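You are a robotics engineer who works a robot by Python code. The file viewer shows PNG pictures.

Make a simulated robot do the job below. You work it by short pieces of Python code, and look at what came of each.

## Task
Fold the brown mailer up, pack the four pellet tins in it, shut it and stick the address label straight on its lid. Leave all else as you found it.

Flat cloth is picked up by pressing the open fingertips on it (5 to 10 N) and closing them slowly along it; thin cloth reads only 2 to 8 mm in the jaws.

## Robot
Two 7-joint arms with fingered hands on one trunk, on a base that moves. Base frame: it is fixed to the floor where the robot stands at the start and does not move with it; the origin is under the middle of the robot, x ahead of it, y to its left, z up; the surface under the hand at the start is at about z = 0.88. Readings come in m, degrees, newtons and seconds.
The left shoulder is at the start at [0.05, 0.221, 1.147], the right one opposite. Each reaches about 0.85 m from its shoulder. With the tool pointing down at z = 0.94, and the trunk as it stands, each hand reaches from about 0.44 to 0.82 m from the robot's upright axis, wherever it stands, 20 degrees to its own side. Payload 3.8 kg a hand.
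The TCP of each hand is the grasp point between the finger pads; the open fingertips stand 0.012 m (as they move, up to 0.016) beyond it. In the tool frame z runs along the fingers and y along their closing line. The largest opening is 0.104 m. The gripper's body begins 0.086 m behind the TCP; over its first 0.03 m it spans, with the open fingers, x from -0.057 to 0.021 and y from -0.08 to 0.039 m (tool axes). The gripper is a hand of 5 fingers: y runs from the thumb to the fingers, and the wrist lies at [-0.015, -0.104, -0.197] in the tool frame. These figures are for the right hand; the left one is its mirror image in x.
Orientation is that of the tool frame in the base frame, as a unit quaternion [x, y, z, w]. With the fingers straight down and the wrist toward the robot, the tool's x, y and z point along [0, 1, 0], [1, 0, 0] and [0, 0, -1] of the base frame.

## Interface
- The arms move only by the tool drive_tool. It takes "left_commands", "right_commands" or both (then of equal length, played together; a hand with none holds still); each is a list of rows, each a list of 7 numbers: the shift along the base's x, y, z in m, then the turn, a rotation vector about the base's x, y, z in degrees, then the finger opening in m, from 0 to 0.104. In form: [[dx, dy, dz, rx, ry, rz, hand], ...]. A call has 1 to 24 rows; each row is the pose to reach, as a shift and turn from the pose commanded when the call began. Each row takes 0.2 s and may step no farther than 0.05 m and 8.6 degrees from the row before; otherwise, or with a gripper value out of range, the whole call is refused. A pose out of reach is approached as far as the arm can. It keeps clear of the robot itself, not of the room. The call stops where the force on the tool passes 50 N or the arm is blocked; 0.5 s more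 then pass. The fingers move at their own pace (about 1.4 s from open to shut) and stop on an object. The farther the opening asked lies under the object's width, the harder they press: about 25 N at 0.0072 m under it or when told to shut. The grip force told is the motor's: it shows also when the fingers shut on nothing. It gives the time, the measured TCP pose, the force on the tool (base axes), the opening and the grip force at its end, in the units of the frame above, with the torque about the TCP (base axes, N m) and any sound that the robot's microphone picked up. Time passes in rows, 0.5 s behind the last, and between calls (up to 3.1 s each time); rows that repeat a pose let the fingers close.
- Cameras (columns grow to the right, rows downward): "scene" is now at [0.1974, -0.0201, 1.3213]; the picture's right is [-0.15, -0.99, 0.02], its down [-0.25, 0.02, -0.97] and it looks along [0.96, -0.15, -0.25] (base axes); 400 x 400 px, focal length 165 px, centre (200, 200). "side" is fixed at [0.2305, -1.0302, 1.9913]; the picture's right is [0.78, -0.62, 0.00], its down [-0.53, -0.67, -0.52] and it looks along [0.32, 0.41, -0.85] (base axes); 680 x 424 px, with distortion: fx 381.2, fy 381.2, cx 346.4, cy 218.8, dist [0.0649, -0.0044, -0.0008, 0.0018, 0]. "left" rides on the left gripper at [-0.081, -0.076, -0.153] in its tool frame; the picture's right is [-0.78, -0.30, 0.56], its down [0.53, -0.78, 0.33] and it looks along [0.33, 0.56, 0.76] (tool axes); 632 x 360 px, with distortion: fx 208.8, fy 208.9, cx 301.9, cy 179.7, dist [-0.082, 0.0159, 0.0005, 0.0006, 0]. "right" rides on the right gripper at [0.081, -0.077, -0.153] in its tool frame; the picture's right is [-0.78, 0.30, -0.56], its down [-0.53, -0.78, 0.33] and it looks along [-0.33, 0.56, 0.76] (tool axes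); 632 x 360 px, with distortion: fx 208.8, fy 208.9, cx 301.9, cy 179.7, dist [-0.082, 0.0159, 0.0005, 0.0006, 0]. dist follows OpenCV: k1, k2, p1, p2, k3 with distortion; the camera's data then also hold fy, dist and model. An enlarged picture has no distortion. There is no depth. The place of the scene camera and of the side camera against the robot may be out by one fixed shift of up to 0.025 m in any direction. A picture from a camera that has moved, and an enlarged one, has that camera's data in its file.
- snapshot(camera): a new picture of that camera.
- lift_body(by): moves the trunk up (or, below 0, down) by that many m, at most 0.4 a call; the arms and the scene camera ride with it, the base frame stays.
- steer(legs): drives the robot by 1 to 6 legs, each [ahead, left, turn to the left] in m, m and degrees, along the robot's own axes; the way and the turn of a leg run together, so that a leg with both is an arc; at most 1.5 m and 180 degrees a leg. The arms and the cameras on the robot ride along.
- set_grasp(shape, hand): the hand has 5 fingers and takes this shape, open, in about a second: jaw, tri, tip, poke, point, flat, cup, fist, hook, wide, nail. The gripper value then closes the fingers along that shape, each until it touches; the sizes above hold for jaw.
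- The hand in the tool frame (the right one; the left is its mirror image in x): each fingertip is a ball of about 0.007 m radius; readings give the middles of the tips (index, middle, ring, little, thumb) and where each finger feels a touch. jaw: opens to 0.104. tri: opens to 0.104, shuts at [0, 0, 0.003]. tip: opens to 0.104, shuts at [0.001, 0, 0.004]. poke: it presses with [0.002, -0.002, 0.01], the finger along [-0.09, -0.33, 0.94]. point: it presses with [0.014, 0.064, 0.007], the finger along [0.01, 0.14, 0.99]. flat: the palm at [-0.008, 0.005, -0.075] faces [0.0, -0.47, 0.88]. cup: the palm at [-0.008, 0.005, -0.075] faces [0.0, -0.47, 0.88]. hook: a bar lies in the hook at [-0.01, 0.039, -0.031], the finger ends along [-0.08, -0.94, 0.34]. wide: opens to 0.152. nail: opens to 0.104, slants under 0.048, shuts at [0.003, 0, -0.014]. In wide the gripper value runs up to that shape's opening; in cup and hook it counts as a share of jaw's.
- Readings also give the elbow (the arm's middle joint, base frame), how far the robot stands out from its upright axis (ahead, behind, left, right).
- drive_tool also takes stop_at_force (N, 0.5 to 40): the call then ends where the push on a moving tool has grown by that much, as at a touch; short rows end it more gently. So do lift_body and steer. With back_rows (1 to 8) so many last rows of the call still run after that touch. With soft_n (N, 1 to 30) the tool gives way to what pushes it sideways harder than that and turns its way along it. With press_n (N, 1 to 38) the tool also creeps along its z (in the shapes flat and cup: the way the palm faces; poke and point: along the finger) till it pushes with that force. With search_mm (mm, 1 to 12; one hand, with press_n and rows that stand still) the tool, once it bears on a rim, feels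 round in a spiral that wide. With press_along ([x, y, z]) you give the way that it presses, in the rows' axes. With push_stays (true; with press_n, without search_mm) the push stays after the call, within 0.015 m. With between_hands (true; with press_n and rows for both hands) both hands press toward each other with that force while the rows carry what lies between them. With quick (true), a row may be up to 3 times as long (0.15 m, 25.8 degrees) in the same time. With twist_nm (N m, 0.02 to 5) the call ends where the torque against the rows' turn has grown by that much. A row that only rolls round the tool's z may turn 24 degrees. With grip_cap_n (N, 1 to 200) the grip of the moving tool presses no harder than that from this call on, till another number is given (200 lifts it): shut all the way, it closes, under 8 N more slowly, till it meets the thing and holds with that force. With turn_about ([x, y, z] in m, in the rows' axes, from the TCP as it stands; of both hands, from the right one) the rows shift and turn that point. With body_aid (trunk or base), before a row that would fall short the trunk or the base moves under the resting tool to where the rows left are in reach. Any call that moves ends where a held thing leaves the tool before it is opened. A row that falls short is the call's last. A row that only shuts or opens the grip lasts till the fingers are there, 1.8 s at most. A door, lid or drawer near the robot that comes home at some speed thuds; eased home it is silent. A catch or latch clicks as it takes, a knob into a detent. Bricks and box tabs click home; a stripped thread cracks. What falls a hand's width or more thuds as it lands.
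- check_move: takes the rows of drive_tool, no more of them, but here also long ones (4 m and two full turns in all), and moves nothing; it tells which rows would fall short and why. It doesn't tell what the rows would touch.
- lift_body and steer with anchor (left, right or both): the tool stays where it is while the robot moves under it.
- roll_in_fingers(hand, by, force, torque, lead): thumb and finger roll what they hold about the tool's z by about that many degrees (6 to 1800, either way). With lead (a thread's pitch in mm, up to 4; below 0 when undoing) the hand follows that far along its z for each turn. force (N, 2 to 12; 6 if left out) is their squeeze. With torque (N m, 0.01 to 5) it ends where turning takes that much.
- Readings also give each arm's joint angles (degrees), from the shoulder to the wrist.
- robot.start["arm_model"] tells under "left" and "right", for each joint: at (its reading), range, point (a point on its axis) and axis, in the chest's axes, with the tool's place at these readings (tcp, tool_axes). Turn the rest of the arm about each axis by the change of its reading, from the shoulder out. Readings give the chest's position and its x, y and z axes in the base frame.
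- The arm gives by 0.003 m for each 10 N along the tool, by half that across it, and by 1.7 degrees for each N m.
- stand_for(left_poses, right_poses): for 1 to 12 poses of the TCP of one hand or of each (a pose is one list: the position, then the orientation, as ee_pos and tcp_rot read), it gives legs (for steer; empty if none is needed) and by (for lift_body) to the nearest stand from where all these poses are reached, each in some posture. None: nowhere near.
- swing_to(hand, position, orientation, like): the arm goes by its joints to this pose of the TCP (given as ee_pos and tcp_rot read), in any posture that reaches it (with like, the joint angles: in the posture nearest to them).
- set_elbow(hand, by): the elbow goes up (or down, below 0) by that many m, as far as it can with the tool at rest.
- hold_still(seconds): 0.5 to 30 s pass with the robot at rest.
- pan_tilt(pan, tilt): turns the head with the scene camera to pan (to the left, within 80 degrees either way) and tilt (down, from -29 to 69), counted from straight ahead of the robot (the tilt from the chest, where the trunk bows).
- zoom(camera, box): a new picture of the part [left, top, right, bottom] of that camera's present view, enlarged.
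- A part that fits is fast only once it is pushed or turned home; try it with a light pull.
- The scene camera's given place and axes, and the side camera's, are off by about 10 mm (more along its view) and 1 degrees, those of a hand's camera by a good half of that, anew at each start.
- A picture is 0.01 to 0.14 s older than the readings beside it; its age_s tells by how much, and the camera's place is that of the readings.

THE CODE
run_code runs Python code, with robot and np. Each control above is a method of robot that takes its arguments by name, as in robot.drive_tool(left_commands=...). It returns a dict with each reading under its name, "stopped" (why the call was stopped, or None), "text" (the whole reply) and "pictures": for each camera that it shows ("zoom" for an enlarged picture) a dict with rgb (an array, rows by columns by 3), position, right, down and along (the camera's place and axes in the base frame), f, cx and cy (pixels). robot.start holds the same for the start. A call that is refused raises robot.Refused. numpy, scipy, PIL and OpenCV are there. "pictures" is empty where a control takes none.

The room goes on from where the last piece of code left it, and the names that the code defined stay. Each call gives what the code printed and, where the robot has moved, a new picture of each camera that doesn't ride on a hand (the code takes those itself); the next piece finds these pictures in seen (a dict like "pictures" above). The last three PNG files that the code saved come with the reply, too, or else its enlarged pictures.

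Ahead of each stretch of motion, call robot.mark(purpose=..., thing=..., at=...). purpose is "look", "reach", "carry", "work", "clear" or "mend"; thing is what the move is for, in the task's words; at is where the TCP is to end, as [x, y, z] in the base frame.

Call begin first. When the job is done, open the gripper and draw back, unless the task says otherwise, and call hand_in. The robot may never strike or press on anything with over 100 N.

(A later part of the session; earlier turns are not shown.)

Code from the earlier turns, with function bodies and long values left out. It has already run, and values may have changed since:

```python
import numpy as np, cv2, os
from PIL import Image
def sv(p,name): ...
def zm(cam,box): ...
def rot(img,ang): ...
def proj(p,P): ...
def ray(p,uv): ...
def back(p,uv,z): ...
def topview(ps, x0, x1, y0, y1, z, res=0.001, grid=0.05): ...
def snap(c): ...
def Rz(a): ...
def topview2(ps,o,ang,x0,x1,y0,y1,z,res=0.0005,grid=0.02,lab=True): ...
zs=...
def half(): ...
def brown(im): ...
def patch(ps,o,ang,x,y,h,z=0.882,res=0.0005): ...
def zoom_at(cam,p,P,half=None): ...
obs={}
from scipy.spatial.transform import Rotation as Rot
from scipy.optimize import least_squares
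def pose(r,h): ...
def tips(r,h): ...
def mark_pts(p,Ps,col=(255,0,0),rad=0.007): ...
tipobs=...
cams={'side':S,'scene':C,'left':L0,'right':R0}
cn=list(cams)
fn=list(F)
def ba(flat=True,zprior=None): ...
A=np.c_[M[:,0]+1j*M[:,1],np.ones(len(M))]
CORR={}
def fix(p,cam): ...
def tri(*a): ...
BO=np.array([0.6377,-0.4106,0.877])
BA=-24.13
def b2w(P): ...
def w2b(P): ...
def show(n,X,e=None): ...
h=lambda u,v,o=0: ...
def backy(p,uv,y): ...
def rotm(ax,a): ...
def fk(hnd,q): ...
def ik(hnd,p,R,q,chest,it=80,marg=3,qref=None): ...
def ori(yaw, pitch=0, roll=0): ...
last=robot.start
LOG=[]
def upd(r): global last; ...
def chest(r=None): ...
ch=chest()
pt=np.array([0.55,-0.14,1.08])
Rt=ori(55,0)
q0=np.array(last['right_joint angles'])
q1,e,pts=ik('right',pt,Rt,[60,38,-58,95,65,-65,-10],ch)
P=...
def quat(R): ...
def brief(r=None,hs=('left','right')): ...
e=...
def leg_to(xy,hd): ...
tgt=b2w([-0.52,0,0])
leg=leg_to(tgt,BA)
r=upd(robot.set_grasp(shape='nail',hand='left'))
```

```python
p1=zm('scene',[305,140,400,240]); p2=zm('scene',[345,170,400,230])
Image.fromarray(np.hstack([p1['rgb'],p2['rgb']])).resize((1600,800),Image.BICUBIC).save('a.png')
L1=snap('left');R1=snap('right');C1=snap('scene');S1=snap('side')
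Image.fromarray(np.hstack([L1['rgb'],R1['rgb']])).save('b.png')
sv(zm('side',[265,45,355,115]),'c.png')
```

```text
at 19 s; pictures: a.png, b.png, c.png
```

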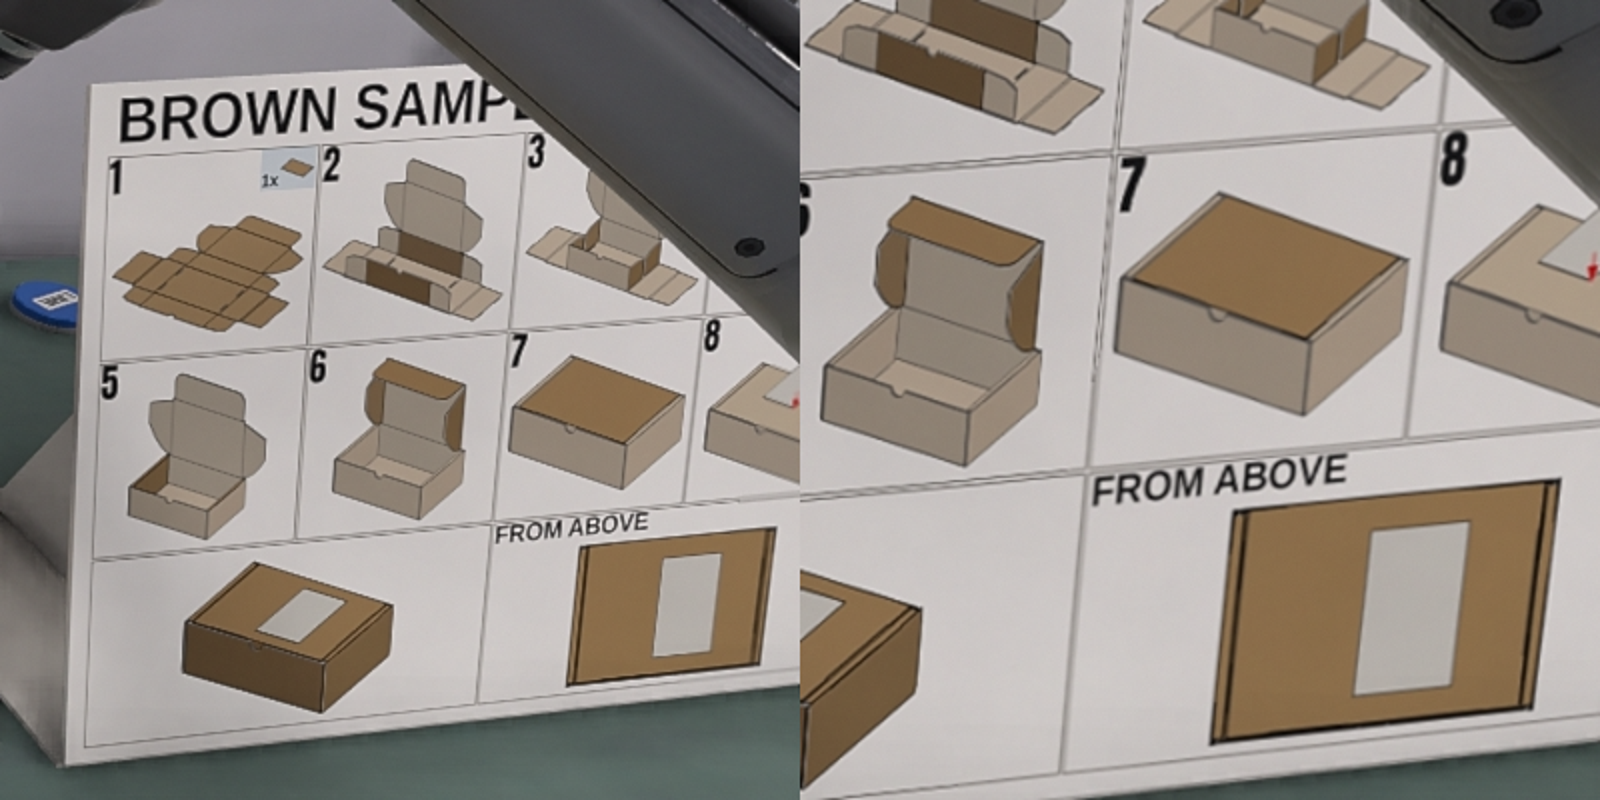

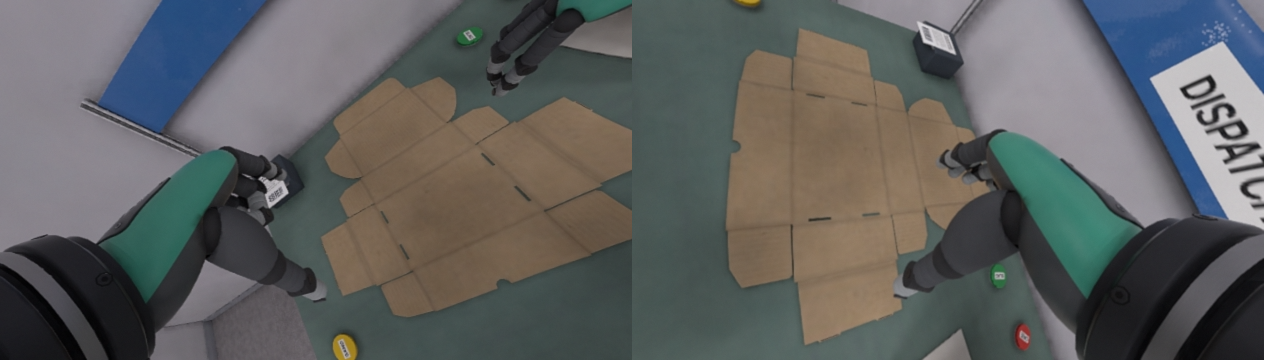

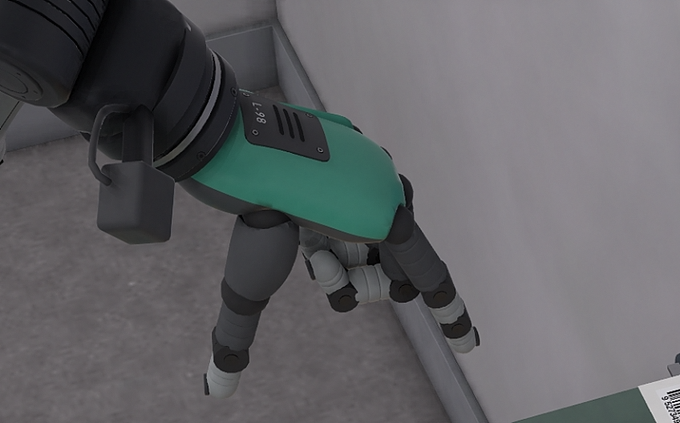

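```python
# general view list: (cam, raw picture, {feature: ray in camera axes})
def camR(p): return np.stack([p['right'],p['down'],p['along']],1)
VIEWS=[]
for n in cn:
    VIEWS.append((n,cams[n],{k:camR(cams[n]).T@d for (cam,k),d in obs.items() if cam==n}))
TIPS=[(cam,cams[cam],camR(cams[cam]).T@d,T) for cam,d,T in tipobs]
PF={k:P[i].copy() for i,k in enumerate(fn)} if P.shape==(25,3) else None
(c,z,Pf),s=ba(True); PF={k:Pf[i] for i,k in enumerate(fn)}
zsf=[fix(p,'side') for p in zs]
TEMPL={k:patch(zsf,PF[k][:2],BA,0,0,0.016,z=z) for k in fn}
def match_view(cam,p):
    pf=fix(p,cam); out={}
    for k in fn:
        zc_=zoom_at(cam,pf,PF[k])
        if zc_ is None: continue
        zc_=fix(zc_,cam); I=patch([zc_],PF[k][:2],BA,0,0,0.031,z=z)
        if (I.sum(-1)==0).mean()>0.2: continue
        r=cv2.matchTemplate(brown(I),brown(TEMPL[k]),cv2.TM_CCOEFF_NORMED); _,mx,_,loc=cv2.minMaxLoc(r)
        dx=-(loc[1]-30)*0.0005;dy=-(loc[0]-30)*0.0005
        if mx>(0.82 if 'slot' in k else 0.93):
            d=np.r_[PF[k][:2],z]+Rz(BA)@np.array([dx,dy,0])-pf['position']; out[k]=camR(pf).T@d/np.linalg.norm(d)
            print(cam,k,round(mx,2),dx*1000,dy*1000,end=' | ')
    print(); return out
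for cam,p in (('left',L1),('right',R1),('scene',C1)): VIEWS.append((cam,p,match_view(cam,p)))
def ba2(zprior=None):
    def unpack(x): return {n:(x[6*i:6*i+3],Rot.from_rotvec(x[6*i+3:6*i+6]).as_matrix()) for i,n in enumerate(cn)},x[24],x[25:].reshape(-1,2)
    def res(x):
        c,z,P=unpack(x); r=[]
        for cam,p,o in VIEWS:
            Rc=camR(p);pos=p['position']+Rc@c[cam][0];R2=Rc@c[cam][1]
            for k,d in o.items():
                v=np.r_[P[fn.index(k)],z]-pos;dist=np.linalg.norm(v); r+=list((v/dist-R2@d)*dist/0.0007)
        for cam,p,d,T in TIPS:
            Rc=camR(p);v=T-p['position']-Rc@c[cam][0];dist=np.linalg.norm(v); r+=list((v/dist-Rc@c[cam][1]@d)*dist/0.0015)
        for i,n in enumerate(cn):
            sp,sa=(0.018,0.012) if i<2 else (0.005,0.008)
            r+=list(x[6*i:6*i+3]/sp)+list(x[6*i+3:6*i+6]/sa)
        if zprior: r.append((z-zprior)/0.0003)
        return np.array(r)
    s=least_squares(res,np.r_[np.zeros(24),0.88,np.array([PF[k][:2] for k in fn]).ravel()],loss='soft_l1'); return unpack(s.x),s
def apply_ba(zprior=None):
    global CORR,BO,BA,SC
    (c2,z2,P2),s=ba2(zprior); print('z',z2,'cost',s.cost,len(s.fun))
    for n in cn: print(n,np.round(c2[n][0]*1000,1),np.round(np.degrees(Rot.from_matrix(c2[n][1]).as_rotvec()),2))
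    sol=np.linalg.lstsq(A,P2[:,0]+1j*P2[:,1],rcond=None)[0]; print('scale',abs(sol[0]),'ang',np.degrees(np.angle(sol[0])),'o',sol[1])
    CORR=c2; BO=np.array([sol[1].real,sol[1].imag,z2-0.002]);BA=float(np.degrees(np.angle(sol[0])));SC=abs(sol[0])
apply_ba()
Image.fromarray(topview2([fix(p,'side') for p in zs],BO,BA,-0.17,0.40,-0.30,0.30,BO[2]+0.002)).save('a.png')
```

```text
left slot1L 0.93 -2.5 3.0 | left slot1R 0.94 -3.0 2.5 | left slot2L 0.91 -2.5 3.5 | left slot2R 0.95 -3.0 3.0 | left iwAL 0.99 -2.0 2.0 | left iwAR 0.99 -3.0 2.0 | left iwBL 0.99 -2.0 2.5 | left earFL 0.99 -1.5 3.0 | left earBL 1.0 -2.5 2.0 | left earBR 0.99 -2.5 2.5 | left earFbL 0.99 -2.0 3.0 | left earFbR 0.99 -2.5 2.5 | left earBbL 0.99 -2.5 2.5 | left earBbR 0.98 -3.0 2.5 | left dustL 1.0 -3.5 1.5 | left dustR 0.98 -3.0 2.0 | left dust0L 0.98 -3.0 3.0 | left dust0R 0.97 -3.5 2.5 | left lidcL 1.0 -3.5 1.5 | left lidcR 0.99 -3.5 2.5 | left tuckL 0.99 -4.500000000000001 1.0 | left tuckR 0.99 -3.5 2.0 | left notch 0.99 -2.0 3.0 | 
right slot1L 0.97 -3.0 0.5 | right slot1R 0.94 -3.5 0.5 | right slot2L 0.96 -3.0 0.5 | right slot2R 0.95 -3.0 0.5 | right iwAL 1.0 -2.5 1.5 | right iwAR 0.97 -3.0 0.0 | right iwBL 0.99 -3.0 1.5 | right iwBR 0.99 -3.0 0.5 | right earFL 1.0 -3.0 1.0 | right earFR 0.99 -3.0 0.5 | right earBL 1.0 -2.5 0.5 | right earBR 0.93 -2.5 1.0 | right earFbL 0.99 -3.0 1.0 | right earFbR 0.99 -3.0 0.5 | right earBbL 0.99 -3.0 1.0 | right earBbR 0.98 -3.0 0.5 | right dustL 0.99 -3.0 0.5 | right dust0L 0.98 -3.5 0.5 | right dust0R 0.96 -3.5 -0.5 | right lidcL 1.0 -3.0 0.0 | right tuckL 0.97 -4.0 0.0 | right notch 0.99 -2.5 0.5 | 
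scene slot1L 0.94 11.0 5.0 | scene slot1R 0.92 9.000000000000002 2.5 | scene slot2L 0.93 10.0 5.5 | scene slot2R 0.95 9.000000000000002 3.0 | scene iwAL 0.99 12.5 7.5 | scene iwAR 0.99 11.0 1.5 | scene iwBL 0.99 9.000000000000002 7.5 | scene iwBR 0.99 8.5 1.5 | scene earFL 1.0 10.0 6.0 | scene earFR 0.99 9.5 2.0 | scene earBL 0.99 13.000000000000002 5.5 | scene earBR 0.98 12.0 2.0 | scene earFbL 0.97 9.000000000000002 6.0 | scene earFbR 0.97 8.5 2.0 | scene earBbL 0.98 12.0 6.0 | scene earBbR 0.97 10.5 2.0 | scene dustL 0.99 14.0 5.5 | scene dustR 0.97 12.5 2.5 | scene lidcL 0.99 13.5 4.500000000000001 | scene lidcR 0.98 12.5 3.0 | scene tuckL 0.95 13.000000000000002 4.0 | scene tuckR 0.98 13.5 3.0 | scene notch 0.98 9.000000000000002 4.0 | 
z 0.8780452434976673 cost 202.3002133638052 474
side [-10.3 -20.1  -7.4] [-0.35 -0.35  0.17]
scene [ -1.9  10.9 -12.3] [ 0.98 -0.3  -0.8 ]
left [12.  -4.8  1.5] [ 0.17 -0.12  0.2 ]
right [ 4.1  4.9 14.5] [-0.2  -0.09 -0.62]
scale 1.0111910984807029 ang -24.07182537653038 o (0.6390557505239923-0.41179453384506043j)
at 66 s; pictures: a.png
```

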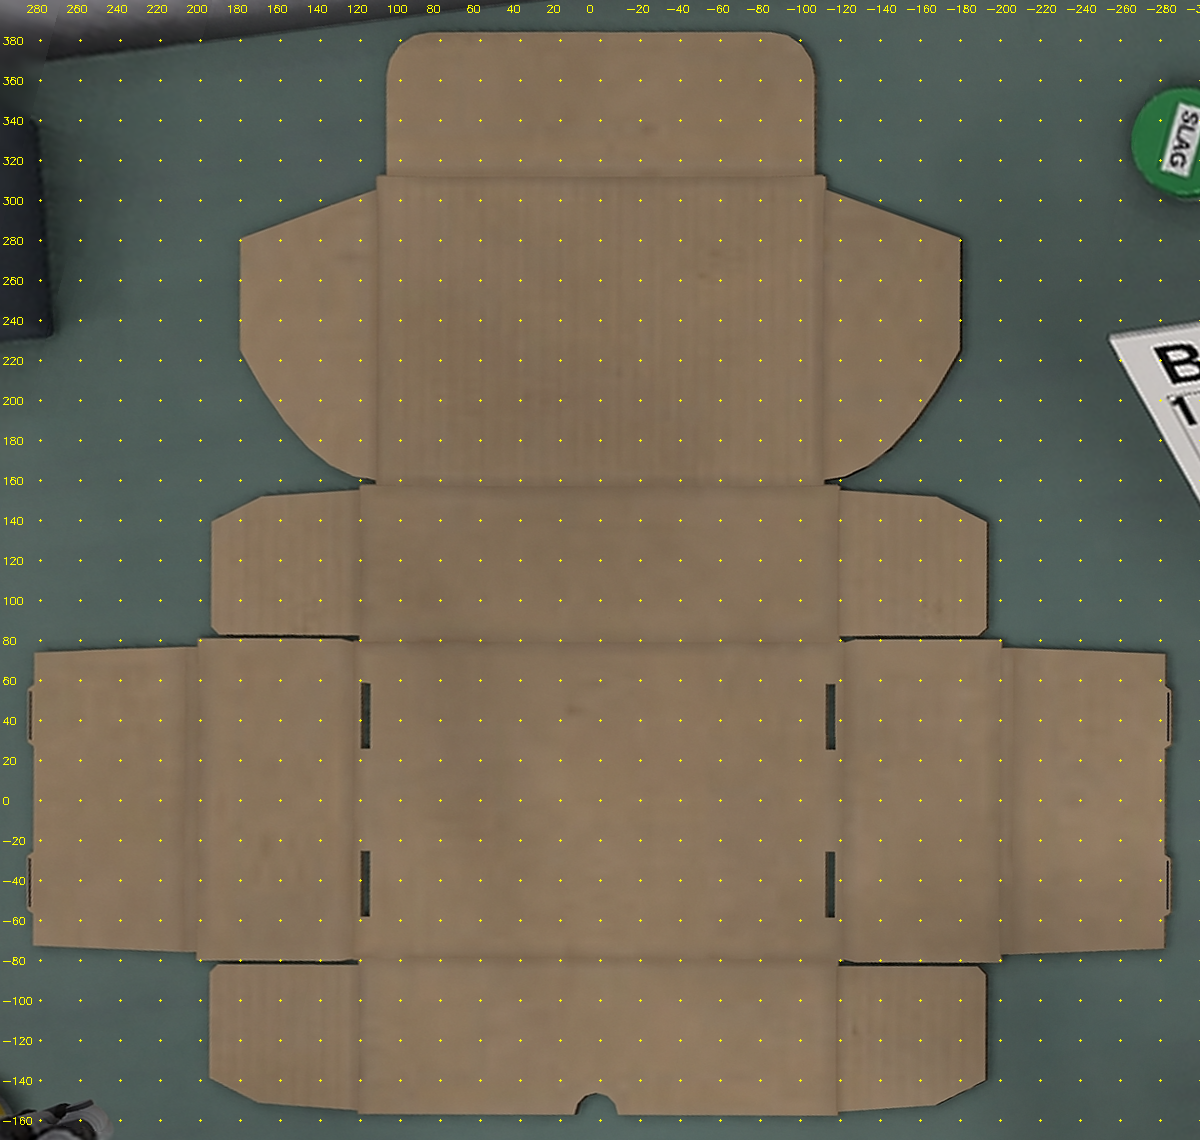

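```python
SHIFT=np.zeros(3)
def ba2(zprior=None):
    def unpack(x): return {n:(x[6*i:6*i+3],Rot.from_rotvec(x[6*i+3:6*i+6]).as_matrix()) for i,n in enumerate(cn)},x[24],x[28:].reshape(-1,2),x[25:28]
    def res(x):
        c,z,P,sh=unpack(x); r=[]
        for cam,p,o in VIEWS:
            Rc=camR(p);pos=p['position']+Rc@c[cam][0]+(sh if cam in('side','scene') else 0);R2=Rc@c[cam][1]
            for k,d in o.items():
                v=np.r_[P[fn.index(k)],z]-pos;dist=np.linalg.norm(v); r+=list((v/dist-R2@d)*dist/0.0007)
        for cam,p,d,T in TIPS:
            Rc=camR(p);v=T-p['position']-Rc@c[cam][0]-(sh if cam in('side','scene') else 0);dist=np.linalg.norm(v); r+=list((v/dist-Rc@c[cam][1]@d)*dist/0.0015)
        for i,n in enumerate(cn):
            sp,sa=(0.008,0.012) if i<2 else (0.004,0.008)
            r+=list(x[6*i:6*i+3]/sp)+list(x[6*i+3:6*i+6]/sa)
        r+=list(sh/0.015)
        if zprior: r.append((z-zprior)/0.0003)
        return np.array(r)
    s=least_squares(res,np.r_[np.zeros(24),0.88,0,0,0,np.array([PF[k][:2] for k in fn]).ravel()],loss='soft_l1'); return unpack(s.x),s
def apply_ba(zprior=None):
    global CORR,BO,BA,SC,SHIFT
    (c2,z2,P2,SHIFT),s=ba2(zprior); print('z',z2,'cost',s.cost,len(s.fun),'shift',SHIFT)
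    for n in cn: print(n,np.round(c2[n][0]*1000,1),np.round(np.degrees(Rot.from_matrix(c2[n][1]).as_rotvec()),2))
    sol=np.linalg.lstsq(A,P2[:,0]+1j*P2[:,1],rcond=None)[0]; print('scale',abs(sol[0]),'ang',np.degrees(np.angle(sol[0])),'o',sol[1])
    CORR=c2; BO=np.array([sol[1].real,sol[1].imag,z2-0.002]);BA=float(np.degrees(np.angle(sol[0])));SC=abs(sol[0])
def fix(p,cam):
    if p.get('fixed'): p=p['raw']
    q=dict(p); Rc=camR(p); t,Rr=CORR[cam]
    q['position']=p['position']+Rc@t+(SHIFT if cam in('side','scene') else 0); R2=Rc@Rr
    q['right'],q['down'],q['along']=R2[:,0],R2[:,1],R2[:,2]; q['fixed']=True; q['cam']=cam; q['raw']=p; return q
apply_ba()
```

```text
z 0.8812513519885036 cost 48.05291458560782 477 shift [-0.0088  0.0101  0.0112]
side [-2.  -3.8 -1.9] [ 0.03 -0.3   0.39]
scene [ 2.2  9.4 -6.2] [ 0.74 -0.07 -0.48]
left [ 7.2 -5.7 -1.8] [-0.03  0.27  0.39]
right [3.5 3.2 7.6] [-0.43 -0.09 -0.43]
scale 1.0140861621663921 ang -24.32184828839302 o (0.6352196868662213-0.4100441060383749j)
at 66 s; pictures: none, as the robot has not moved
```

```python
from scipy.spatial.transform import Slerp
from scipy.interpolate import PchipInterpolator
CMD={}
def sync(h,r=None):
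    r=r or last; p,R=pose(r,h); CMD[h]=[p,R,CMD[h][2] if h in CMD else 0.104]
sync('left');sync('right')
def W(p,o,w=None):
    # waypoint: box frame position (m), orientation (yaw,pitch,roll) or matrix in the box frame
    R=o if isinstance(o,np.ndarray) and o.shape==(3,3) else ori(*o)
    return [b2w(p),Rz(BA)@R,w]
def WT(pt,off,o,w=None):
    # put the tool point off at box point pt
    R=o if isinstance(o,np.ndarray) and o.shape==(3,3) else ori(*o)
    return W(np.array(pt)-R@np.array(off),R,w)
def ang(R1,R2): return np.degrees(np.linalg.norm(Rot.from_matrix(R2@R1.T).as_rotvec()))
def mkpath(h,wps,v,wv,smooth=True):
    pts=[list(CMD[h])]
    for p,R,w in wps: pts.append([p,R,pts[-1][2] if w is None else w])
    T=[0]
    for a,b in zip(pts,pts[1:]): T.append(T[-1]+max(np.linalg.norm(b[0]-a[0])/v,ang(a[1],b[1])/wv,abs(b[2]-a[2])/0.015,0.05))
    T=np.array(T);Pp=np.array([x[0] for x in pts]);ws=np.array([x[2] for x in pts])
    sl=Slerp(T,Rot.from_matrix([x[1] for x in pts]))
    pi=PchipInterpolator(T,Pp) if smooth and len(T)>2 else (lambda t:np.array([np.interp(t,T,Pp[:,i]) for i in range(3)]))
    return T[-1],lambda s:(np.array(pi(s*T[-1])),sl(min(s*T[-1],T[-1])).as_matrix(),float(np.interp(s*T[-1],T,ws)))
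def plan(left=None,right=None,v=0.035,wv=7.0,smooth=True,nmin=1):
    ps={h:mkpath(h,w,v,wv,smooth) for h,w in(('left',left),('right',right)) if w}
    n=max(nmin,int(np.ceil(max(p[0] for p in ps.values())-1e-6)))
    while True:
        out={h:[p[1]((i+1)/n) for i in range(n)] for h,p in ps.items()}
        ok=all(np.linalg.norm(b[0]-a[0])<0.048 and ang(a[1],b[1])<8.4 for h in out for a,b in zip([CMD[h]]+out[h],out[h]))
        if ok: return out
        n+=1
def torows(h,seq):
    p0,R0_,_=CMD[h]
    return [[*map(float,p-p0),*map(float,np.degrees(Rot.from_matrix(R@R0_.T).as_rotvec())),float(np.clip(w,0,0.152))] for p,R,w in seq]
def simik(pl,verbose=True):
    ch=chest();res={}
    for h,seq in pl.items():
        q=np.array(last[h+'_joint angles']);worst=0;qs=[]
        for p,R,w in seq:
            q,e,pts=ik(h,p,R,q,ch,marg=1);worst=max(worst,e);qs.append(q)
        if verbose: print(h,len(seq),'rows; worst',round(worst,4),'q end',np.round(q),'elbow',np.round(w2b(pts[3]),2),'wrist',np.round(w2b(pts[5]),2))
        res[h]=worst
    return res
def check(pl):
    n=len(next(iter(pl.values())))
    idx=np.unique(np.round(np.linspace(0,n-1,min(n,24))).astype(int))
    r=robot.check_move(**{h+'_commands':torows(h,[s[i] for i in idx]) for h,s in pl.items()}); print(r['text'])
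def run(pl,hold=0,quiet=False,**kw):
    pl={h:s+[s[-1]]*hold for h,s in pl.items()}
    n=len(next(iter(pl.values()))); k=int(np.ceil(n/24)); cuts=np.round(np.linspace(0,n,k+1)).astype(int)
    for i,j in zip(cuts,cuts[1:]):
        r=upd(robot.drive_tool(**{h+'_commands':torows(h,s[i:j]) for h,s in pl.items()},**kw))
        for h,s in pl.items():
            CMD[h]=list(s[j-1]); p,R=pose(r,h)
            if r['stopped'] or 'press_n' in kw or 'soft_n' in kw or np.linalg.norm(p-CMD[h][0])>0.006 or ang(R,CMD[h][1])>3:
                print('  resync',h,np.round((p-CMD[h][0])@Rz(BA)*1000,1),round(ang(R,CMD[h][1]),1)); sync(h)
        if r['stopped']: break
    if not quiet: brief(hs=tuple(pl))
    return r
def go(left=None,right=None,v=0.035,wv=7.0,smooth=True,nmin=1,hold=0,**kw): return run(plan(left,right,v,wv,smooth,nmin),hold,**kw)
def mark(purpose,thing,wp): robot.mark(purpose=purpose,thing=thing,at=[float(x) for x in (wp[0] if isinstance(wp,list) and len(wp)==3 and hasattr(wp[0],'__len__') else wp)])
def btips(h,r=None): return w2b(tips(r or last,h))
# fold model (m, box frame; z=0 is the bench)
def boxmodel(a):
    g=lambda k:np.radians(a.get(k,0)); s=SC/1000; out={}
    def H(px,py,ax,t):
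        M=np.eye(4);R=rotm(np.array(ax,float),t);p=np.array([px*s,py*s,0.001]);M[:3,:3]=R;M[:3,3]=p-R@p;return M
    def put(n,M,poly): out[n]=(np.c_[np.array(poly)*s,np.full(len(poly),0.001),np.ones(len(poly))]@M.T)[:,:3]
    put('base',np.eye(4),[(-78,-121),(78,-121),(78,121),(-78,121)])
    Mf=H(-78,0,(0,1,0),g('f'));Mb=H(78,0,(0,-1,0),g('b'));Ml=Mb@H(155,0,(0,-1,0),g('l'));Mt=Ml@H(308,0,(0,-1,0),g('t'))
    put('f',Mf,[(-78,-118.5),(-154.5,-118.5),(-154.5,118.5),(-78,118.5)]);put('b',Mb,[(78,-118.5),(155,-118.5),(155,118.5),(78,118.5)])
    put('l',Ml,[(155,-111),(308,-111),(308,111),(155,111)]);put('t',Mt,[(308,-106),(362,-106),(375,-99),(380,-86),(380,86),(375,99),(362,106),(308,106)])
    for sg,n in((1,'L'),(-1,'R')):
        m=lambda P:[(x,sg*y) for x,y in P]; ax=(sg,0,0)
        ear=[(80.5,118.5),(80.5,188),(85,192),(137.5,192),(149.5,167),(153,118.5)]
        put('ef'+n,Mf@H(0,sg*118.5,ax,g('ef'+n)),m([(-x,y) for x,y in ear]));put('eb'+n,Mb@H(0,sg*118.5,ax,g('eb'+n)),m(ear))
        put('d'+n,Ml@H(0,sg*111,ax,g('d'+n)),m([(158,111),(160,122),(166,134),(176,146),(197,163),(222,178),(278,178),(302,111)]))
        Mo=H(0,sg*121,ax,g('o'+n));Mr=Mo@H(0,sg*198.5,ax,a.get('r'+n,a.get('i'+n,0)/2)*np.pi/180);Mi=Mr@H(0,sg*204.5,ax,(a.get('i'+n,0)-a.get('r'+n,a.get('i'+n,0)/2))*np.pi/180)
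        put('o'+n,Mo,m([(-79.5,121),(-79.5,198.5),(79.5,198.5),(79.5,121)]));put('i'+n,Mi,m([(-75.5,204.5),(-72.5,279.5),(72.5,279.5),(75.5,204.5)]))
    return out
def overlay(p,a,keys=None,scale=1,extra=None):
    im=cv2.resize(p['rgb'],None,fx=scale,fy=scale,interpolation=cv2.INTER_CUBIC) if scale!=1 else p['rgb'].copy()
    for k,poly in boxmodel(a).items():
        if keys and k not in keys: continue
        Q=np.vstack([np.linspace(poly[i],poly[(i+1)%len(poly)],8) for i in range(len(poly))]);Qw=b2w(Q)
        if (((Qw-p['position'])@p['along'])<0.02).any(): continue
        uv=proj(p,Qw)*scale-0.5
        if np.abs(uv).max()>1e4: continue
        cv2.polylines(im,[np.round(uv*16).astype(np.int32)],True,(0,255,255),1,cv2.LINE_AA,4)
    return im
def look(cam,Pb=None,half=None):
    p=fix(snap(cam),cam)
    if Pb is None: return p
    z_=zoom_at(cam,p,b2w(Pb),half)
    return p if z_ is None else fix(z_,cam)
def lookz(cam,Pb,half,p=None):
    p=p or fix(snap(cam),cam); z_=zoom_at(cam,p,b2w(Pb),half); return p if z_ is None else fix(z_,cam)
def sheet(ims,name,H=None,cols=2):
    ims=[i['rgb'] if isinstance(i,dict) else i for i in ims]
    H=H or max(i.shape[0] for i in ims)
    ims=[cv2.resize(i,(int(round(i.shape[1]*H/i.shape[0])),H),interpolation=cv2.INTER_CUBIC) if i.shape[0]!=H else i for i in ims]
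    rows=[np.hstack(ims[i:i+cols]) for i in range(0,len(ims),cols)];Wd=max(r.shape[1] for r in rows)
    Image.fromarray(np.vstack([np.pad(r,((0,0),(0,Wd-r.shape[1]),(0,0))) for r in rows])).save(name)
for yaw,pitch in ((0,15),(-15,15),(-15,30),(-30,30)):
    pl=plan(left=[W((-0.155,0.085,0.04),(yaw,pitch),0.045),W((-0.155,0.085,0.0),(yaw,pitch),0.045)],right=[W((0.025,-0.06,0.018),(75,0),0.085)]);simik(pl);check(pl)
```

```text
left 11 rows; worst 0.0157 q end [ 46.  49. -89. 136.  -9. -87.  90.] elbow [-0.34  0.43  0.19] wrist [-0.31  0.1   0.16]
right 11 rows; worst 0.0 q end [ 56.  30. -56.  78.  80. -66. -42.] elbow [-0.26 -0.34  0.2 ] wrist [ 0.01 -0.16  0.22]
left hand would fall short: row 6, 7, 8, 9 (row 6: joint 4 at its end (1 is at the shoulder); short by 0.005 m and 0.0 degrees; another posture of the arm reaches the last pose; with body_aid the robot looks for a place from which the rows are in reach)
left fingertips at the last pose, as now bent (base frame): [[0.58, -0.292, 0.893], [0.518, -0.254, 0.924], [0.52, -0.237, 0.931], [0.522, -0.225, 0.938], [0.476, -0.245, 0.863]]
right fingertips at the last pose, as now bent (base frame): [[0.665, -0.427, 0.895], [0.679, -0.437, 0.894], [0.693, -0.447, 0.898], [0.702, -0.459, 0.917], [0.595, -0.521, 0.896]]
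left 11 rows; worst 0.0198 q end [ 39.  58. -80. 138.  -7. -67.  76.] elbow [-0.38  0.45  0.21] wrist [-0.3   0.14  0.16]
right 11 rows; worst 0.0 q end [ 56.  30. -56.  78.  80. -66. -42.] elbow [-0.26 -0.34  0.2 ] wrist [ 0.01 -0.16  0.22]
left hand would fall short: row 6, 7, 8, 9, 10, 11 (row 6: joint 4 at its end (1 is at the shoulder); short by 0.017 m and 1.0 degrees; another posture of the arm reaches the last pose; with body_aid the robot looks for a place from which the rows are in reach)
left fingertips at the last pose, as now bent (base frame): [[0.572, -0.305, 0.893], [0.522, -0.252, 0.924], [0.528, -0.236, 0.931], [0.534, -0.225, 0.938], [0.484, -0.232, 0.863]]
right fingertips at the last pose, as now bent (base frame): [[0.665, -0.427, 0.895], [0.679, -0.437, 0.894], [0.693, -0.447, 0.898], [0.702, -0.459, 0.917], [0.595, -0.521, 0.896]]
left 11 rows; worst 0.0398 q end [ 44.  59. -97. 136. -35. -67.  95.] elbow [-0.38  0.46  0.22] wrist [-0.33  0.15  0.12]
right 11 rows; worst 0.0 q end [ 56.  30. -56.  78.  80. -66. -42.] elbow [-0.26 -0.34  0.2 ] wrist [ 0.01 -0.16  0.22]
left hand would fall short: row 5, 6, 7, 8, 9, 10, 11 (row 5: joint 4 at its end (1 is at the shoulder); short by 0.024 m and 2.0 degrees; another posture of the arm reaches the last pose; with body_aid the robot looks for a place from which the rows are in reach)
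left fingertips at the last pose, as now bent (base frame): [[0.568, -0.301, 0.907], [0.514, -0.245, 0.919], [0.519, -0.228, 0.924], [0.523, -0.216, 0.93], [0.489, -0.236, 0.848]]
right fingertips at the last pose, as now bent (base frame): [[0.665, -0.427, 0.895], [0.679, -0.437, 0.894], [0.693, -0.447, 0.898], [0.702, -0.459, 0.917], [0.595, -0.521, 0.896]]
left 11 rows; worst 0.0383 q end [ 29.  68. -78. 135. -35. -40.  87.] elbow [-0.42  0.48  0.23] wrist [-0.31  0.19  0.12]
right 11 rows; worst 0.0 q end [ 56.  30. -56.  78.  80. -66. -42.] elbow [-0.26 -0.34  0.2 ] wrist [ 0.01 -0.16  0.22]
left hand would fall short: row 5, 6, 7, 8, 9, 10, 11 (row 5: joint 4 at its end (1 is at the shoulder); short by 0.024 m and 3.0 degrees; another posture of the arm reaches the last pose; with body_aid the robot looks for a place from which the rows are in reach)
left fingertips at the last pose, as now bent (base frame): [[0.559, -0.311, 0.907], [0.52, -0.242, 0.919], [0.529, -0.227, 0.924], [0.537, -0.217, 0.93], [0.499, -0.227, 0.848]]
right fingertips at the last pose, as now bent (base frame): [[0.665, -0.427, 0.895], [0.679, -0.437, 0.894], [0.693, -0.447, 0.898], [0.702, -0.459, 0.917], [0.595, -0.521, 0.896]]
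at 72 s; pictures: scene, side
```

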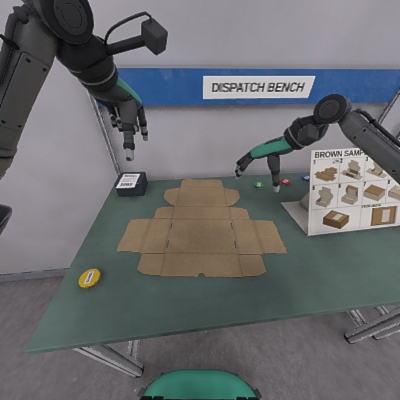

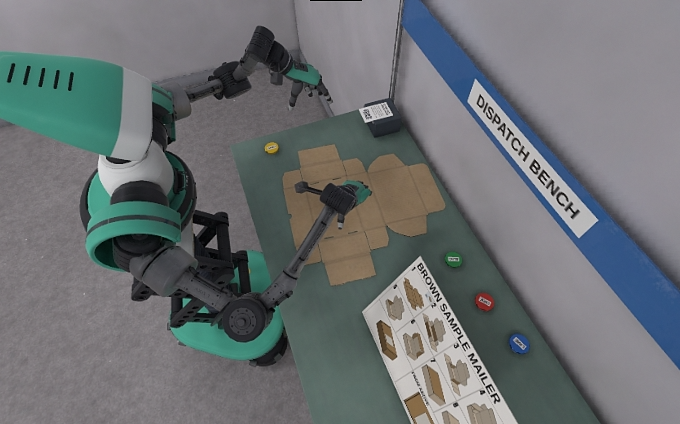

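```python
ch=chest()
for dz in (0,0.05):
  for Y in (-0.02,0.02,0.05,0.08):
    s=''
    for yaw,pitch in ((10,15),(0,15),(0,30),(0,40),(-15,15),(-15,30)):
        p,R,_=WT((-0.172,Y,0.012),(0,-0.03,0),(yaw,pitch))
        q,e,pts=ik('left',p,R,[46,49,-80,130,0,-80,80],(ch[0]+np.array([0,0,dz])+dz*-0.25*Rz(BA)[:,0],ch[1]),marg=1,it=150)
        s+=' (%d,%d): j4 %.0f e%.3f'%(yaw,pitch,q[3],e)
    print(dz,Y,s)
```

```text
0 -0.02  (10,15): j4 121 e0.000 (0,15): j4 125 e0.000 (0,30): j4 125 e0.000 (0,40): j4 122 e0.000 (-15,15): j4 128 e0.000 (-15,30): j4 129 e0.000
0 0.02  (10,15): j4 127 e0.000 (0,15): j4 130 e0.000 (0,30): j4 130 e0.000 (0,40): j4 127 e0.000 (-15,15): j4 133 e0.000 (-15,30): j4 134 e0.000
0 0.05  (10,15): j4 131 e0.000 (0,15): j4 134 e0.000 (0,30): j4 134 e0.000 (0,40): j4 131 e0.000 (-15,15): j4 136 e0.000 (-15,30): j4 137 e0.000
0 0.08  (10,15): j4 135 e0.000 (0,15): j4 137 e0.000 (0,30): j4 137 e0.000 (0,40): j4 134 e0.000 (-15,15): j4 138 e0.000 (-15,30): j4 139 e0.000
0.05 -0.02  (10,15): j4 114 e0.000 (0,15): j4 117 e0.000 (0,30): j4 116 e0.000 (0,40): j4 113 e0.000 (-15,15): j4 120 e0.000 (-15,30): j4 120 e0.000
0.05 0.02  (10,15): j4 120 e0.000 (0,15): j4 122 e0.000 (0,30): j4 121 e0.000 (0,40): j4 118 e0.000 (-15,15): j4 125 e0.000 (-15,30): j4 125 e0.000
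0.05 0.05  (10,15): j4 123 e0.000 (0,15): j4 125 e0.000 (0,30): j4 124 e0.000 (0,40): j4 121 e0.000 (-15,15): j4 127 e0.000 (-15,30): j4 127 e0.000
0.05 0.08  (10,15): j4 126 e0.000 (0,15): j4 128 e0.000 (0,30): j4 127 e0.000 (0,40): j4 124 e0.000 (-15,15): j4 130 e0.000 (-15,30): j4 129 e0.000
at 72 s; pictures: none, as the robot has not moved
```

```python
robot.mark(purpose='reach',thing='brown mailer',at=b2w([0.025,-0.07,0.018]).tolist())
r=upd(robot.set_grasp(shape='nail',hand='right'))
pl=plan(left=[W((-0.06,0.09,0.13),(0,8),0.06),W((-0.15,0.05,0.03),(0,15),0.045)],right=[W((0.025,-0.07,0.018),(75,0),0.075)]);print(simik(pl))
r=run(pl,hold=1)
print(r['left_fingertips'],r['right_fingertips']);print(btips('left'),btips('right'))
Pb=btips('left')[4]
sheet([overlay(lookz('side',Pb,57),{}),lookz('scene',Pb,34),lookz('right',Pb,53),lookz('left',Pb,80)],'a.png',H=480)
```

```text
left 11 rows; worst 0.0 q end [ 33.  39. -73. 136. -11. -93.  76.] elbow [-0.36  0.39  0.14] wrist [-0.3   0.06  0.19]
right 11 rows; worst 0.0 q end [ 56.  31. -55.  78.  80. -67. -43.] elbow [-0.27 -0.35  0.2 ] wrist [ 0.01 -0.17  0.22]
{'left': np.float64(1.929118570742694e-05), 'right': np.float64(5.946404857281585e-06)}
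t 76.8 stopped: None
left box [-151.1   47.8   29.2] F(box) [-0.8  0.3 -0.1] w 0.0434 gf 0.0 nail q [41.9, 39.7, -80.7, 135.4, -7.6, -94.3, 82.1]
right box [ 25.1 -69.1  18.6] F(box) [0.8 0.6 0. ] w 0.0764 gf 0.1 nail q [55.3, 30.5, -54.0, 78.3, 79.7, -67.4, -43.1]
  > left joints allow a turn about the tool's z of: [290.0, -60.0]
  > right joints allow a turn about the tool's z of: [140.0, -60.0]
[[-0.0011, 0.0291, -0.0139], [0.0092, -0.0034, -0.0471], [0.0256, -0.0066, -0.0548], [0.0367, -0.0074, -0.0623], [-0.0011, -0.0302, -0.0146]] [[0.0003, 0.0441, 0.0033], [-0.0082, -0.004, -0.0472], [-0.0247, -0.0069, -0.0545], [-0.0375, -0.0081, -0.0626], [0.0003, -0.046, 0.0034]]
[[-0.1265  0.0467  0.0502]
 [-0.1665  0.057   0.0739]
 [-0.1716  0.0734  0.0805]
 [-0.1743  0.0845  0.0875]
 [-0.184   0.0466  0.0356]] [[ 0.0361 -0.0264  0.0152]
 [ 0.032  -0.0749  0.0659]
 [ 0.0472 -0.0819  0.0732]
 [ 0.0593 -0.0863  0.0813]
 [ 0.0129 -0.1135  0.0155]]
at 77 s; pictures: scene, side, a.png
```

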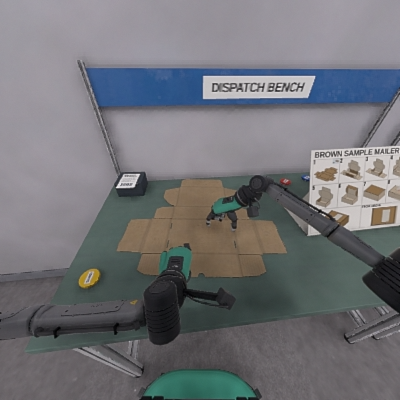

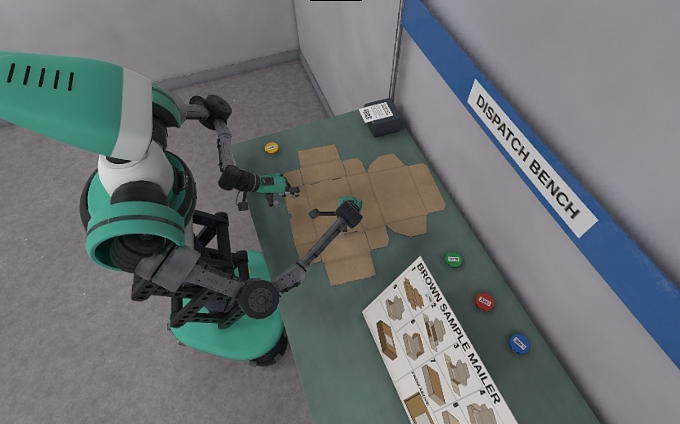

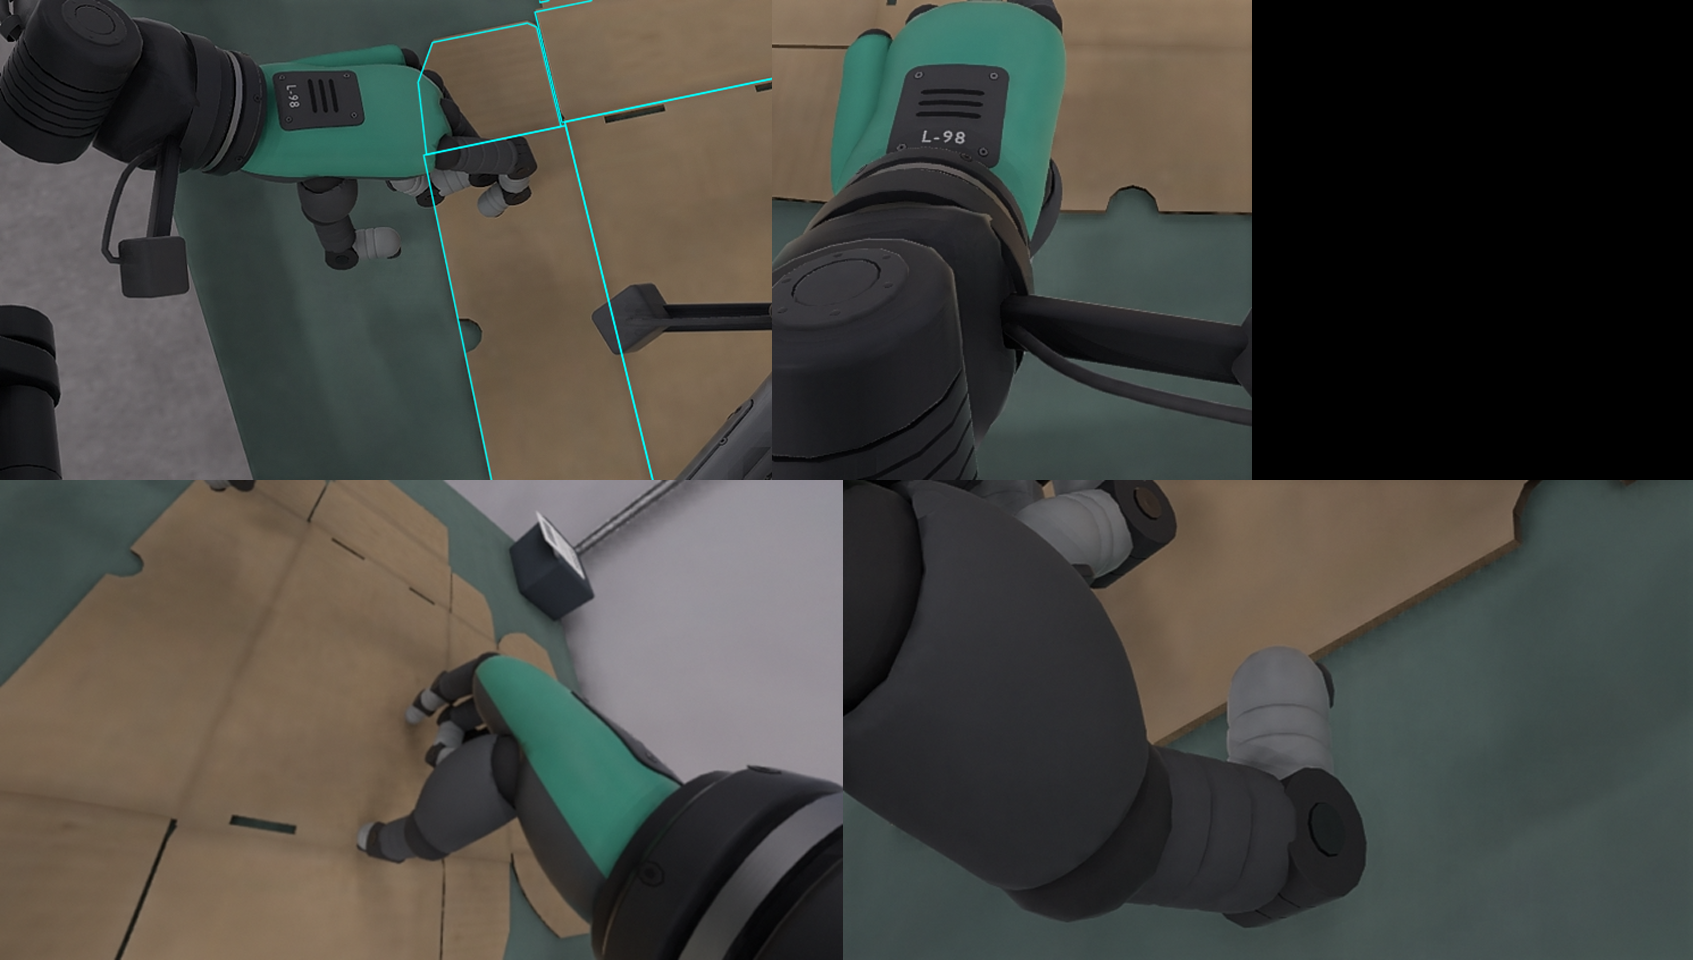

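```python
Pb=btips('left')[4]
Za=lookz('side',Pb+[0.02,0,0],30);Zb=lookz('left',Pb+[-0.005,0,0],55);Zc=lookz('left',btips('left')[0],55)
def up(p,s): return cv2.resize(mark_pts(p,tips(last,'left')[[0,4]]),None,fx=s,fy=s,interpolation=cv2.INTER_CUBIC)
Image.fromarray(up(Za,2)).save('a.png');Image.fromarray(up(Zb,2)).save('b.png');Image.fromarray(up(Zc,2)).save('c.png')
```

```text
at 77 s; pictures: a.png, b.png, c.png
```

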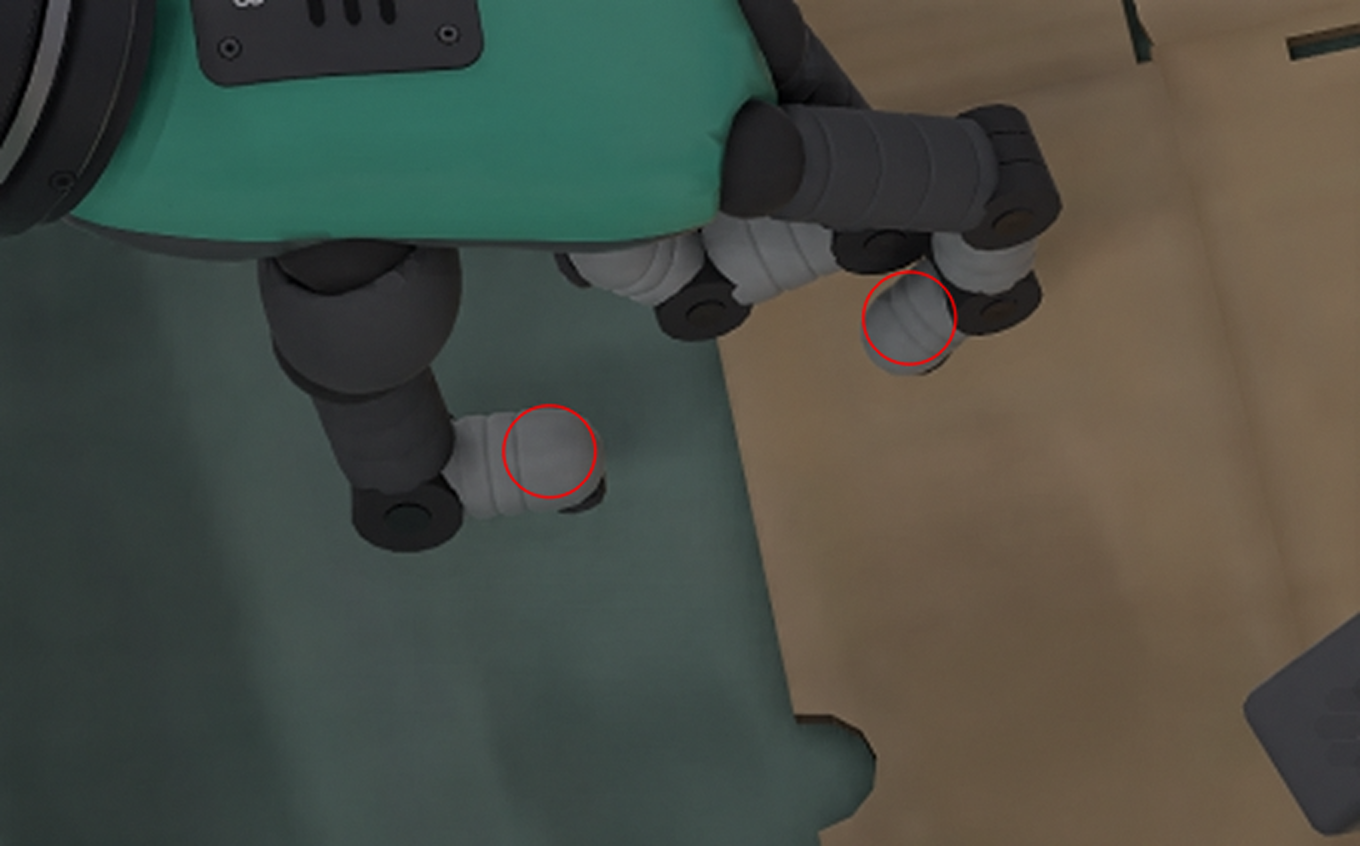

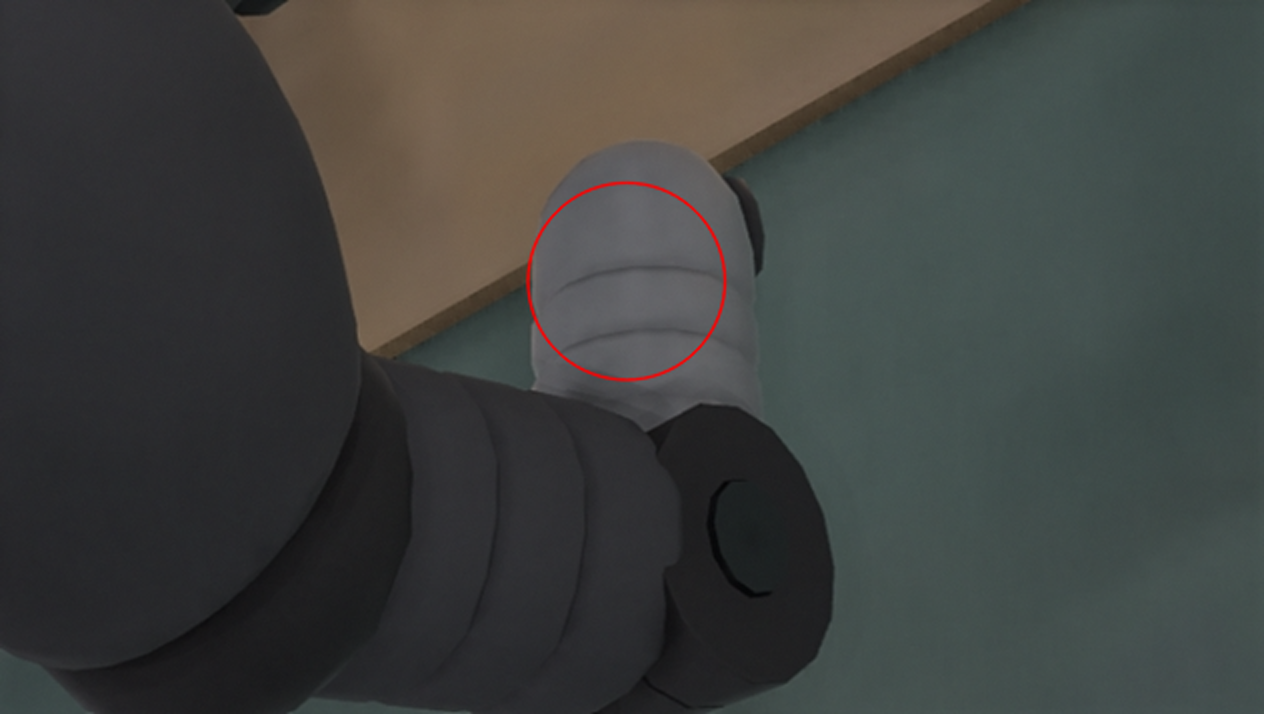

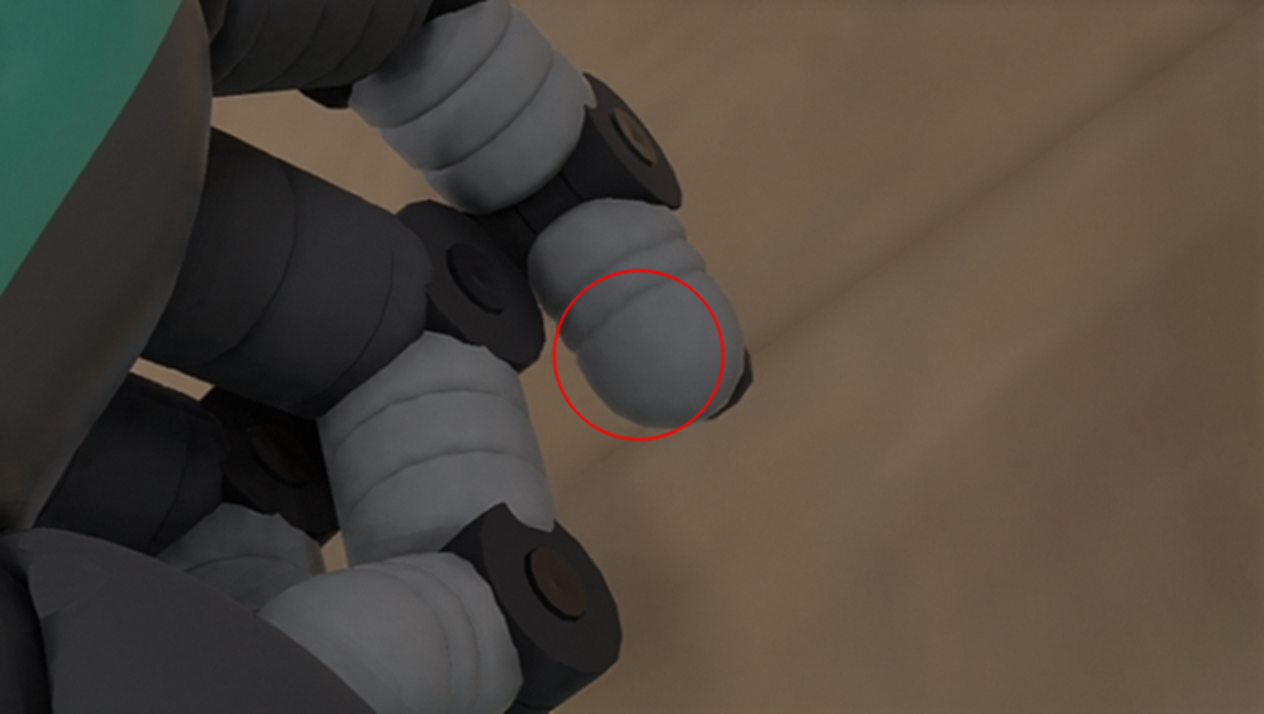

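```python
def totool(h,X,r=None):
    p,R=pose(r or last,h); return (X-p)@R
for n,a,b,Zx in [('IP cap',(408,515),(745,538),Zb),('tip',(553,460),(640,243),Zb),('nail front',(603,488),(738,182),Zb),('nail back',(562,511),(760,270),Zb),('idx tip',(910,328),(660,345),Zc),('idx DIP cap',(997,307),(634,135),Zc),('mid DIP cap',(707,313),(557,583),Zc),('mid PIP',(881,245),(475,277),Zc),('idx nail',(935,368),(738,395),Zc)]:
    X,e=tri((Za,np.array(a)/2),(Zx,np.array(b)/2)); print(n,'box',np.round(w2b(X)*1000,1),'tool',np.round(totool('left',X)*1000,1),e)
print(np.degrees(np.arccos(ray(Za,(276,230))@ray(Zb,(320,121)))), ray(Za,(276,230))@Rz(BA),ray(Zb,(320,121))@Rz(BA))
```

```text
IP cap box [-206.4   37.6   39.4] tool [-10.2 -50.8 -24. ] [0.2 0.2]
tip box [-183.7   43.    38.3] tool [ -4.7 -29.1 -17.1] [0. 0.]
nail front box [-177.5   40.3   30.5] tool [ -7.4 -25.2  -8. ] [0.9 0.9]
nail back box [-184.3   39.6   29.2] tool [ -8.1 -32.1  -8.5] [0.1 0.1]
idx tip box [-126.8   44.7   50. ] tool [ -3.1  28.8 -13.8] [0.2 0.2]
idx DIP cap box [-113.4   38.    59.5] tool [ -9.8  44.2 -19.5] [0.5 0.5]
mid DIP cap box [-155.8   47.5   60.5] tool [ -0.3   3.4 -31.5] [0.3 0.3]
mid PIP box [-128.3   48.4   67.3] tool [  0.6  31.8 -30.9] [0.2 0.2]
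idx nail box [-124.5   45.3   38.5] tool [-2.5 28.1 -2.1] [0.4 0.4]
31.20580312479211 [-0.0427  0.5752 -0.8169] [ 0.4809  0.5165 -0.7084]
at 77 s; pictures: none, as the robot has not moved
```

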